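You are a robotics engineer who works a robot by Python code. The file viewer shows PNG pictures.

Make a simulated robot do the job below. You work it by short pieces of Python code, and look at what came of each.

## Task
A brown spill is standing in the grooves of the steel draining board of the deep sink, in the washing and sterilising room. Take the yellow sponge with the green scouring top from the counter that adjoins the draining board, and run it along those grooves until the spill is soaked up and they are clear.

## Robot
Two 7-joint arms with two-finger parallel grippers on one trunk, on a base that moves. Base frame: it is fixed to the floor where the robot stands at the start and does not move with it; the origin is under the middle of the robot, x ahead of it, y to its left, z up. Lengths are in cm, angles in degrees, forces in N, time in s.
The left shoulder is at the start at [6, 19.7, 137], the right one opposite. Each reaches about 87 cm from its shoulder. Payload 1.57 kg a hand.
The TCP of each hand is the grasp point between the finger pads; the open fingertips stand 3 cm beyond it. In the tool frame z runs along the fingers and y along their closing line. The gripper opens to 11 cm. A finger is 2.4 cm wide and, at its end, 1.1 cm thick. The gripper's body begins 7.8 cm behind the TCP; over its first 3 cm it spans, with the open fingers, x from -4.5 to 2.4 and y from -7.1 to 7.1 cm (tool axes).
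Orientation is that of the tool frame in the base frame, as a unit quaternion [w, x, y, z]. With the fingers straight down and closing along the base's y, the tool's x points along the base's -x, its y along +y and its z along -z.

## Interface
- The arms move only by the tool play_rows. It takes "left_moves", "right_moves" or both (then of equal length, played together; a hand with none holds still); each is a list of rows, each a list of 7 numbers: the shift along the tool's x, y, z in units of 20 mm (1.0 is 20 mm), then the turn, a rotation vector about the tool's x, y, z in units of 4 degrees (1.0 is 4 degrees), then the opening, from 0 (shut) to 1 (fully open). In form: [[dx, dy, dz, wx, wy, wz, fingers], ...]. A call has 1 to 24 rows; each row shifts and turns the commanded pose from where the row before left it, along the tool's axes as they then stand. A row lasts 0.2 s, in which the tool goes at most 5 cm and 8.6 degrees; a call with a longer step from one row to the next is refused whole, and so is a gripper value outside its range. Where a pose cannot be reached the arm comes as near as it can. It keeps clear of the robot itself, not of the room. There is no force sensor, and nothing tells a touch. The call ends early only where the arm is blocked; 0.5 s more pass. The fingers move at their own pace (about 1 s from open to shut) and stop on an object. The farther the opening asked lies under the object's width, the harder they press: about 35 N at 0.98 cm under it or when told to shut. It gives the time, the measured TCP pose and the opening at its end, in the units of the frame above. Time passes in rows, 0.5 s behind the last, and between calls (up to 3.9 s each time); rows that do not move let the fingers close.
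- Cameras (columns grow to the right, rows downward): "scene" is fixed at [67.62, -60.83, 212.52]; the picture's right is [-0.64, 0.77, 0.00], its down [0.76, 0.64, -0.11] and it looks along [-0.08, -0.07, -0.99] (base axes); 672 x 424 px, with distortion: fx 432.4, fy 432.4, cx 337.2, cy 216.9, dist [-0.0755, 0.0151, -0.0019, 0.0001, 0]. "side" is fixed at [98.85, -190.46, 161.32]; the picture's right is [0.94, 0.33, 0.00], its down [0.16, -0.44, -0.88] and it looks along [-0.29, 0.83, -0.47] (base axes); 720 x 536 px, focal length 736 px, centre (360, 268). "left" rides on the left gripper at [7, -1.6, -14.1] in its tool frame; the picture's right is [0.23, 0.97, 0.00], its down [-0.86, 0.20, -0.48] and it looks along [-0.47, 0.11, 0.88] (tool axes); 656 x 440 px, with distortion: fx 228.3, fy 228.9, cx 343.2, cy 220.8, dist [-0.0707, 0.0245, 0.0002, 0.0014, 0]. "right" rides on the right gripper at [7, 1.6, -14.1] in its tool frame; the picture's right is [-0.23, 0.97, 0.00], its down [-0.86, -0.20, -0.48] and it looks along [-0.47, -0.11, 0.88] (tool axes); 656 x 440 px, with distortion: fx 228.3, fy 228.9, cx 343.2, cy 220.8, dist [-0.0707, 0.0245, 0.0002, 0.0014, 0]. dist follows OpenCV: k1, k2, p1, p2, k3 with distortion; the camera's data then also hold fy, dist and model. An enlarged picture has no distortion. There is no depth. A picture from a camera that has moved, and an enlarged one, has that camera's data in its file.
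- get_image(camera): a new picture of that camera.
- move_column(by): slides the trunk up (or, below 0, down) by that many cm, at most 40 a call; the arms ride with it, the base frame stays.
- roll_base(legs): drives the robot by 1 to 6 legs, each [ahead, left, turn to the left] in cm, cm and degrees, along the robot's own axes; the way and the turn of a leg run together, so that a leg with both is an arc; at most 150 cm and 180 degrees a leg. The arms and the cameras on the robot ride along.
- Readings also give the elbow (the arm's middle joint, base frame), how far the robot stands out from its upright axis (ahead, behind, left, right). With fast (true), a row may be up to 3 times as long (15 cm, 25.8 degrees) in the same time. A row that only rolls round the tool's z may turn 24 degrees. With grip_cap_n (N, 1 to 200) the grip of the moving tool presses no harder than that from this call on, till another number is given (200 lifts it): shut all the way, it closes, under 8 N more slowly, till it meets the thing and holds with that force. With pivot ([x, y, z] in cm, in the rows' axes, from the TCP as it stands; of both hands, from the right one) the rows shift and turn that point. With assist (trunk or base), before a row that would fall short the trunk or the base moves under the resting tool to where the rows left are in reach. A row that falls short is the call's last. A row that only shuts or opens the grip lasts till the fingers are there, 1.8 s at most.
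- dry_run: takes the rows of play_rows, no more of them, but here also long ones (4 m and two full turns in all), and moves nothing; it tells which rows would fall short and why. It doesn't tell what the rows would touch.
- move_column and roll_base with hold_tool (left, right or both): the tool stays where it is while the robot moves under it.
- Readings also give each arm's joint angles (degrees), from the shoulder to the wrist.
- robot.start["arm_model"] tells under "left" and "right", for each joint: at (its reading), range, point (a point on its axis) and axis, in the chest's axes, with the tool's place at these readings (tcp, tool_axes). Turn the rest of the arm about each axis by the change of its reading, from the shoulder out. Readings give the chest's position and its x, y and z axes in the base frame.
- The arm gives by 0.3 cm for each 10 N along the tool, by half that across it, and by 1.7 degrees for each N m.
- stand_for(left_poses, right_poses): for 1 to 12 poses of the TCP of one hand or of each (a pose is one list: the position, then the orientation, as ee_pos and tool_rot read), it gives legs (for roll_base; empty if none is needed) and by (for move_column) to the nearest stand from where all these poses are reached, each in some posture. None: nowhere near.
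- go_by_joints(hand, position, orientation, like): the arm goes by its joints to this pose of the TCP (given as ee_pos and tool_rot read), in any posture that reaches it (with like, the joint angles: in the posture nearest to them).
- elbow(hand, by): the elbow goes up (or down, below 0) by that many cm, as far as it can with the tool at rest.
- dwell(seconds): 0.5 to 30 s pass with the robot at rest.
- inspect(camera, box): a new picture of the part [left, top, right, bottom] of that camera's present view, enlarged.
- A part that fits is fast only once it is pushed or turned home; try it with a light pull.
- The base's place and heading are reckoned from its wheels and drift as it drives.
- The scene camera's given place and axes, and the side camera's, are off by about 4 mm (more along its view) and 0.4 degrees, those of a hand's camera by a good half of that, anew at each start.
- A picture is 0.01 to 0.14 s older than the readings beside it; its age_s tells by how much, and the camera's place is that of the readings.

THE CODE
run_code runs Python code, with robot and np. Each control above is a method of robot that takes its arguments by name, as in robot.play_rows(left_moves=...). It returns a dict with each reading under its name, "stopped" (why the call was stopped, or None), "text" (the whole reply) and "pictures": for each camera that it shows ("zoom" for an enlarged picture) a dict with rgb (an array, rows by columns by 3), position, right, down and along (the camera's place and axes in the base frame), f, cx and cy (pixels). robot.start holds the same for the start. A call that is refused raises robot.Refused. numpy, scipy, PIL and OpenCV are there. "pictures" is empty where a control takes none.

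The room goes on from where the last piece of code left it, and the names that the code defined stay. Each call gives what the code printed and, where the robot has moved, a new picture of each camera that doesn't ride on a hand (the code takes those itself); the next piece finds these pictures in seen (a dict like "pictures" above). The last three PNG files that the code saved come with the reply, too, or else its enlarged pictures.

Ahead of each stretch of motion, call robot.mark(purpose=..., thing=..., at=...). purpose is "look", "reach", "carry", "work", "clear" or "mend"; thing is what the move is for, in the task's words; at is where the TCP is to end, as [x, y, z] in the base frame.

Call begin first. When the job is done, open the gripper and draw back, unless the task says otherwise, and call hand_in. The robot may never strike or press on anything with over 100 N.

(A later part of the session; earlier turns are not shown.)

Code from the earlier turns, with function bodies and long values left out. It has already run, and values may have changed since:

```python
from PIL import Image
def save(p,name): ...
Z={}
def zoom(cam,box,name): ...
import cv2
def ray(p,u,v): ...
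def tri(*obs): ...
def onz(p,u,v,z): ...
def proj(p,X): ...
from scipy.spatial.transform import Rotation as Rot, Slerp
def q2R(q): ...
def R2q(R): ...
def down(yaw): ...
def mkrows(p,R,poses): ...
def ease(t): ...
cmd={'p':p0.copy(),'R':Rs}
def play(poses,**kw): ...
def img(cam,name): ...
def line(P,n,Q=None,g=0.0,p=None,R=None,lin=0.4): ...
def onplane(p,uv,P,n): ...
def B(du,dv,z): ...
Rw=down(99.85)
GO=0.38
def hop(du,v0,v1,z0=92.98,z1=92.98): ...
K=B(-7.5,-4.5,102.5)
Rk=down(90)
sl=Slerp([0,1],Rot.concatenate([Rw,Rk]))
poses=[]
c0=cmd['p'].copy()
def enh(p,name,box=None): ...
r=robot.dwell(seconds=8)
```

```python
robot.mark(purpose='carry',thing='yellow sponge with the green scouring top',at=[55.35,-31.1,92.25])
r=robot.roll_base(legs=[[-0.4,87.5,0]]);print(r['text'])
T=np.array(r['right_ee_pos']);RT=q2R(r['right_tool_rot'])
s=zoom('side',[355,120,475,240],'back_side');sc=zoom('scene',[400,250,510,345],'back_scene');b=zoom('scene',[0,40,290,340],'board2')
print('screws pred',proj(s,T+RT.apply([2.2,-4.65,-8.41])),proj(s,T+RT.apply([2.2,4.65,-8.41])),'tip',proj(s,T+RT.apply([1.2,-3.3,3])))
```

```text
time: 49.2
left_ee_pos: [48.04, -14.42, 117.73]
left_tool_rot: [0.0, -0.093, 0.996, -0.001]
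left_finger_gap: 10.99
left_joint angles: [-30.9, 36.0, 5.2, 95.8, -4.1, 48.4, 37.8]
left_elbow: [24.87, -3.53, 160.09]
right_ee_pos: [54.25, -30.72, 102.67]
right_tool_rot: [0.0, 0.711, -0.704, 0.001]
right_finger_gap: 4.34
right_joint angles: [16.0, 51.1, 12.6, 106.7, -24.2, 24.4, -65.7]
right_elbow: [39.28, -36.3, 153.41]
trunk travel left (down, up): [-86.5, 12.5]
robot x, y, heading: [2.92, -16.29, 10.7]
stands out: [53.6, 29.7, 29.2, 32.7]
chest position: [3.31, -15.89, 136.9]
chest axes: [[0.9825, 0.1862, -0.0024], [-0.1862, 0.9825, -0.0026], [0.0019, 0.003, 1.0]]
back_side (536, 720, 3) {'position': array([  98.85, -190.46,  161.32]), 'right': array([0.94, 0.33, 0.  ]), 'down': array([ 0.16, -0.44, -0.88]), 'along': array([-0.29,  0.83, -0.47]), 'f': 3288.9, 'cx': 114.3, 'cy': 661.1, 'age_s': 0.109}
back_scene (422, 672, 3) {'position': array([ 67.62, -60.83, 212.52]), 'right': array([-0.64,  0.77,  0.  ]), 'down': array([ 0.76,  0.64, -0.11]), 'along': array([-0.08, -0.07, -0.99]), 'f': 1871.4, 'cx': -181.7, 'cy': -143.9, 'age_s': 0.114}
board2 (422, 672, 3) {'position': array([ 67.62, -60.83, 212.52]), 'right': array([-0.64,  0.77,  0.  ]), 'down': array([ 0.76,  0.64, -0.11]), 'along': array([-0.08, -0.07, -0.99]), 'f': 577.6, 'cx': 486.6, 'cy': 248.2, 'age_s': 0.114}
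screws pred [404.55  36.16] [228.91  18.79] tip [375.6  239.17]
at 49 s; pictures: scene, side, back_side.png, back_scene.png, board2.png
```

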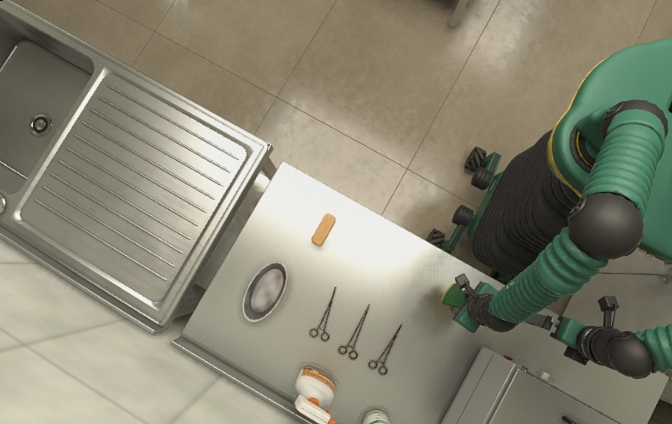

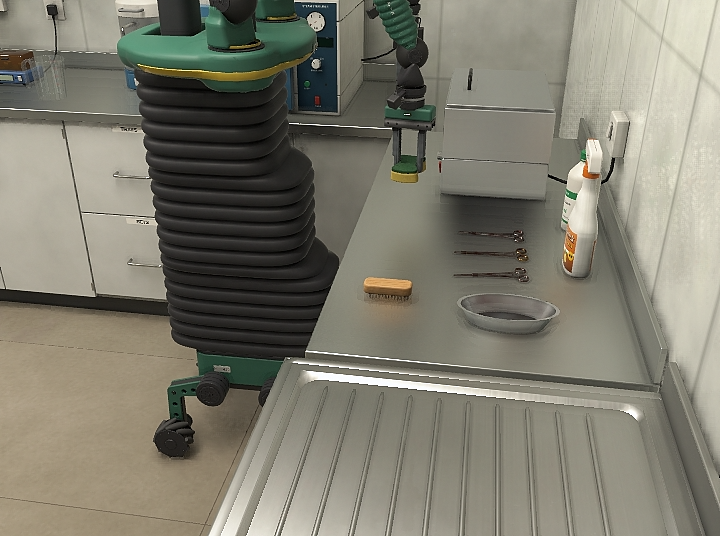

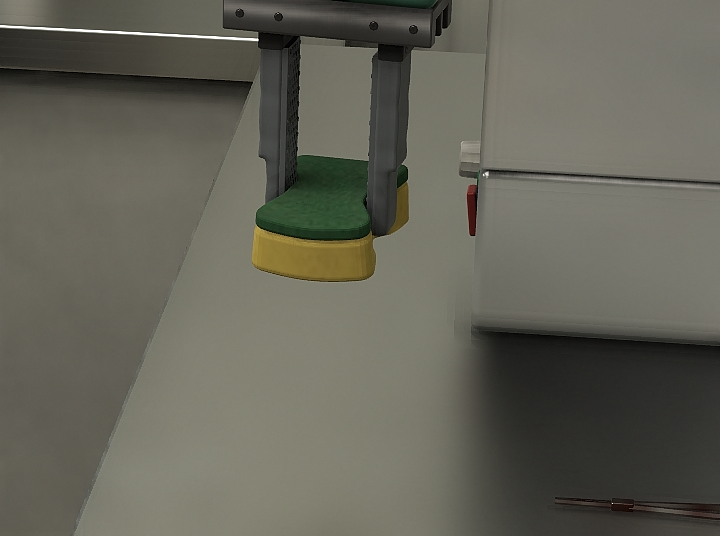

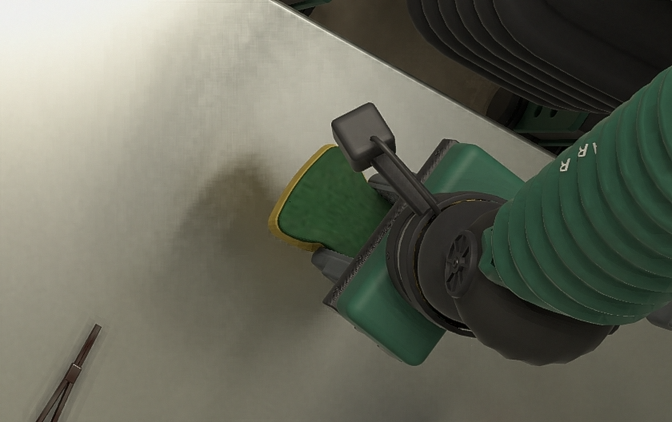

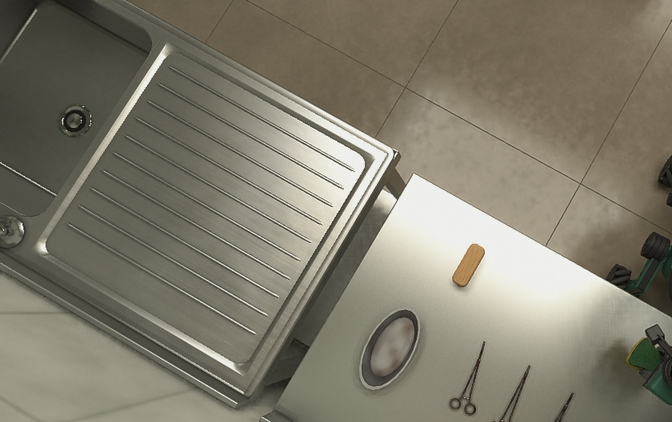

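```python
cmd['p']=T.copy();cmd['R']=RT
P=np.array([55.1,-31.4,92.25]);Rp=down(90)
robot.mark(purpose='carry',thing='yellow sponge with the green scouring top',at=[*map(float,P)])
r=play(line(P,8,Q=Rp,g=GO,lin=0.2))
if abs(r['right_ee_pos'][2]-92.25)<0.5 and not r['stopped']:
    Q=np.array([50.0,-34.0,108.0])
    robot.mark(purpose='clear',thing='yellow sponge with the green scouring top',at=[*map(float,Q)])
    poses=[(P,Rp,0.9)]
    for sxy,sz in [(0,0.05),(0,0.17),(0.04,0.34),(0.2,0.54),(0.48,0.73),(0.76,0.88),(0.94,0.97),(1,1)]:
        X=P+(Q-P)*sxy;X[2]=P[2]+(Q[2]-P[2])*sz;poses.append((X,Rp,0.9 if sz<0.3 else 1.0))
    r=play(poses)
s=zoom('side',[365,180,455,245],'end_sp');sc=zoom('scene',[80,90,220,210],'end_board');b=zoom('side',[200,340,720,536],'end_side')
```

```text
t 51.0 stopped None pos [55.28, -31.5, 92.24] err [ 0.18 -0.1  -0.01] rot err [ 0.24  0.24 -0.  ] gap 4.33 j [13.7, 68.4, 8.7, 95.2, -26.3, 18.3, -64.6]
t 53.8 stopped None pos [50.05, -34.33, 107.88] err [ 0.05 -0.33 -0.12] rot err [ 0.16 -0.    0.  ] gap 10.98 j [23.5, 38.6, 15.6, 119.5, -23.7, 24.6, -68.8]
end_sp (536, 720, 3) {'position': array([  98.85, -190.46,  161.32]), 'right': array([0.94, 0.33, 0.  ]), 'down': array([ 0.16, -0.44, -0.88]), 'along': array([-0.29,  0.83, -0.47]), 'f': 5890.6, 'cx': -40.0, 'cy': 712.0, 'age_s': 0.117}
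end_board (422, 672, 3) {'position': array([ 67.62, -60.83, 212.52]), 'right': array([-0.64,  0.77,  0.  ]), 'down': array([ 0.76,  0.64, -0.11]), 'along': array([-0.08, -0.07, -0.99]), 'f': 1475.4, 'cx': 989.7, 'cy': 445.4, 'age_s': 0.121}
end_side (536, 720, 3) {'position': array([  98.85, -190.46,  161.32]), 'right': array([0.94, 0.33, 0.  ]), 'down': array([ 0.16, -0.44, -0.88]), 'along': array([-0.29,  0.83, -0.47]), 'f': 1019.5, 'cx': 221.5, 'cy': 164.9, 'age_s': 0.117}
at 54 s; pictures: scene, side, end_sp.png, end_board.png, end_side.png
```

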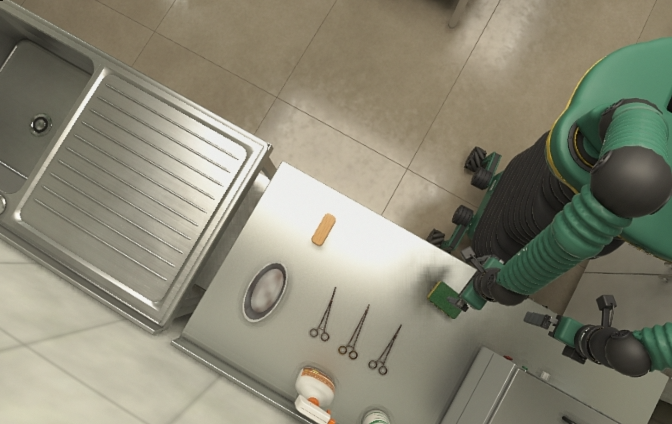

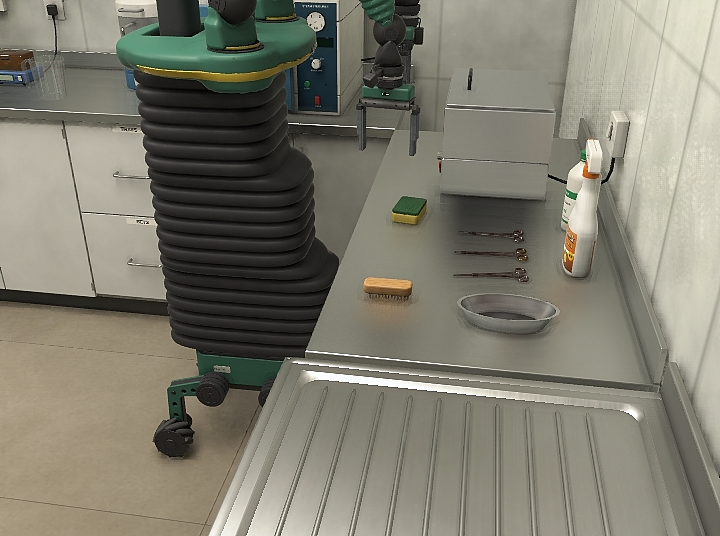

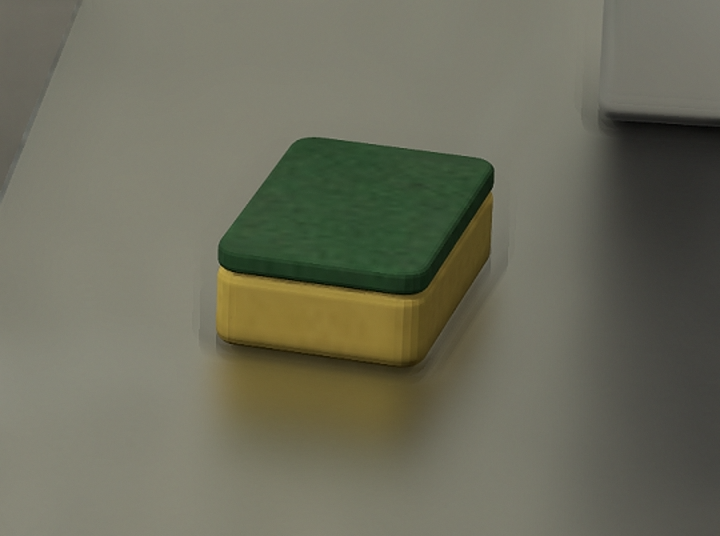

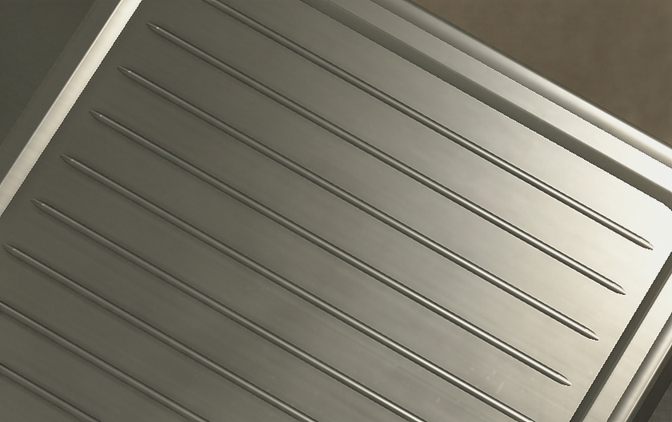

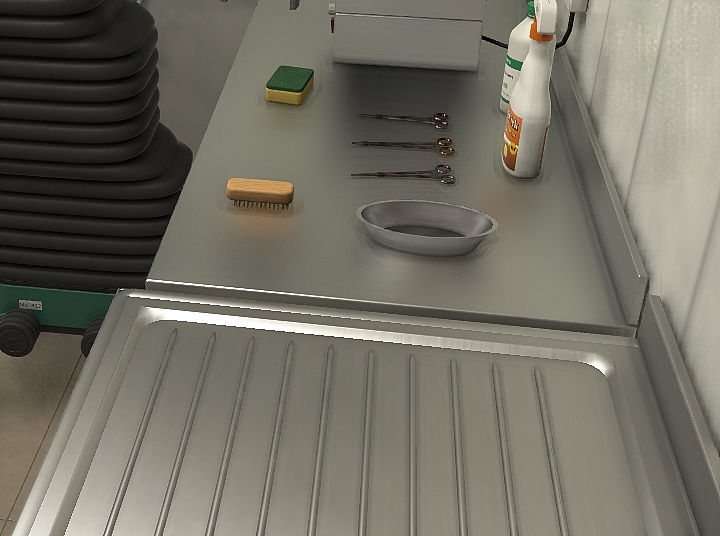

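Request:
hand_in()

```text
Handed in.
```

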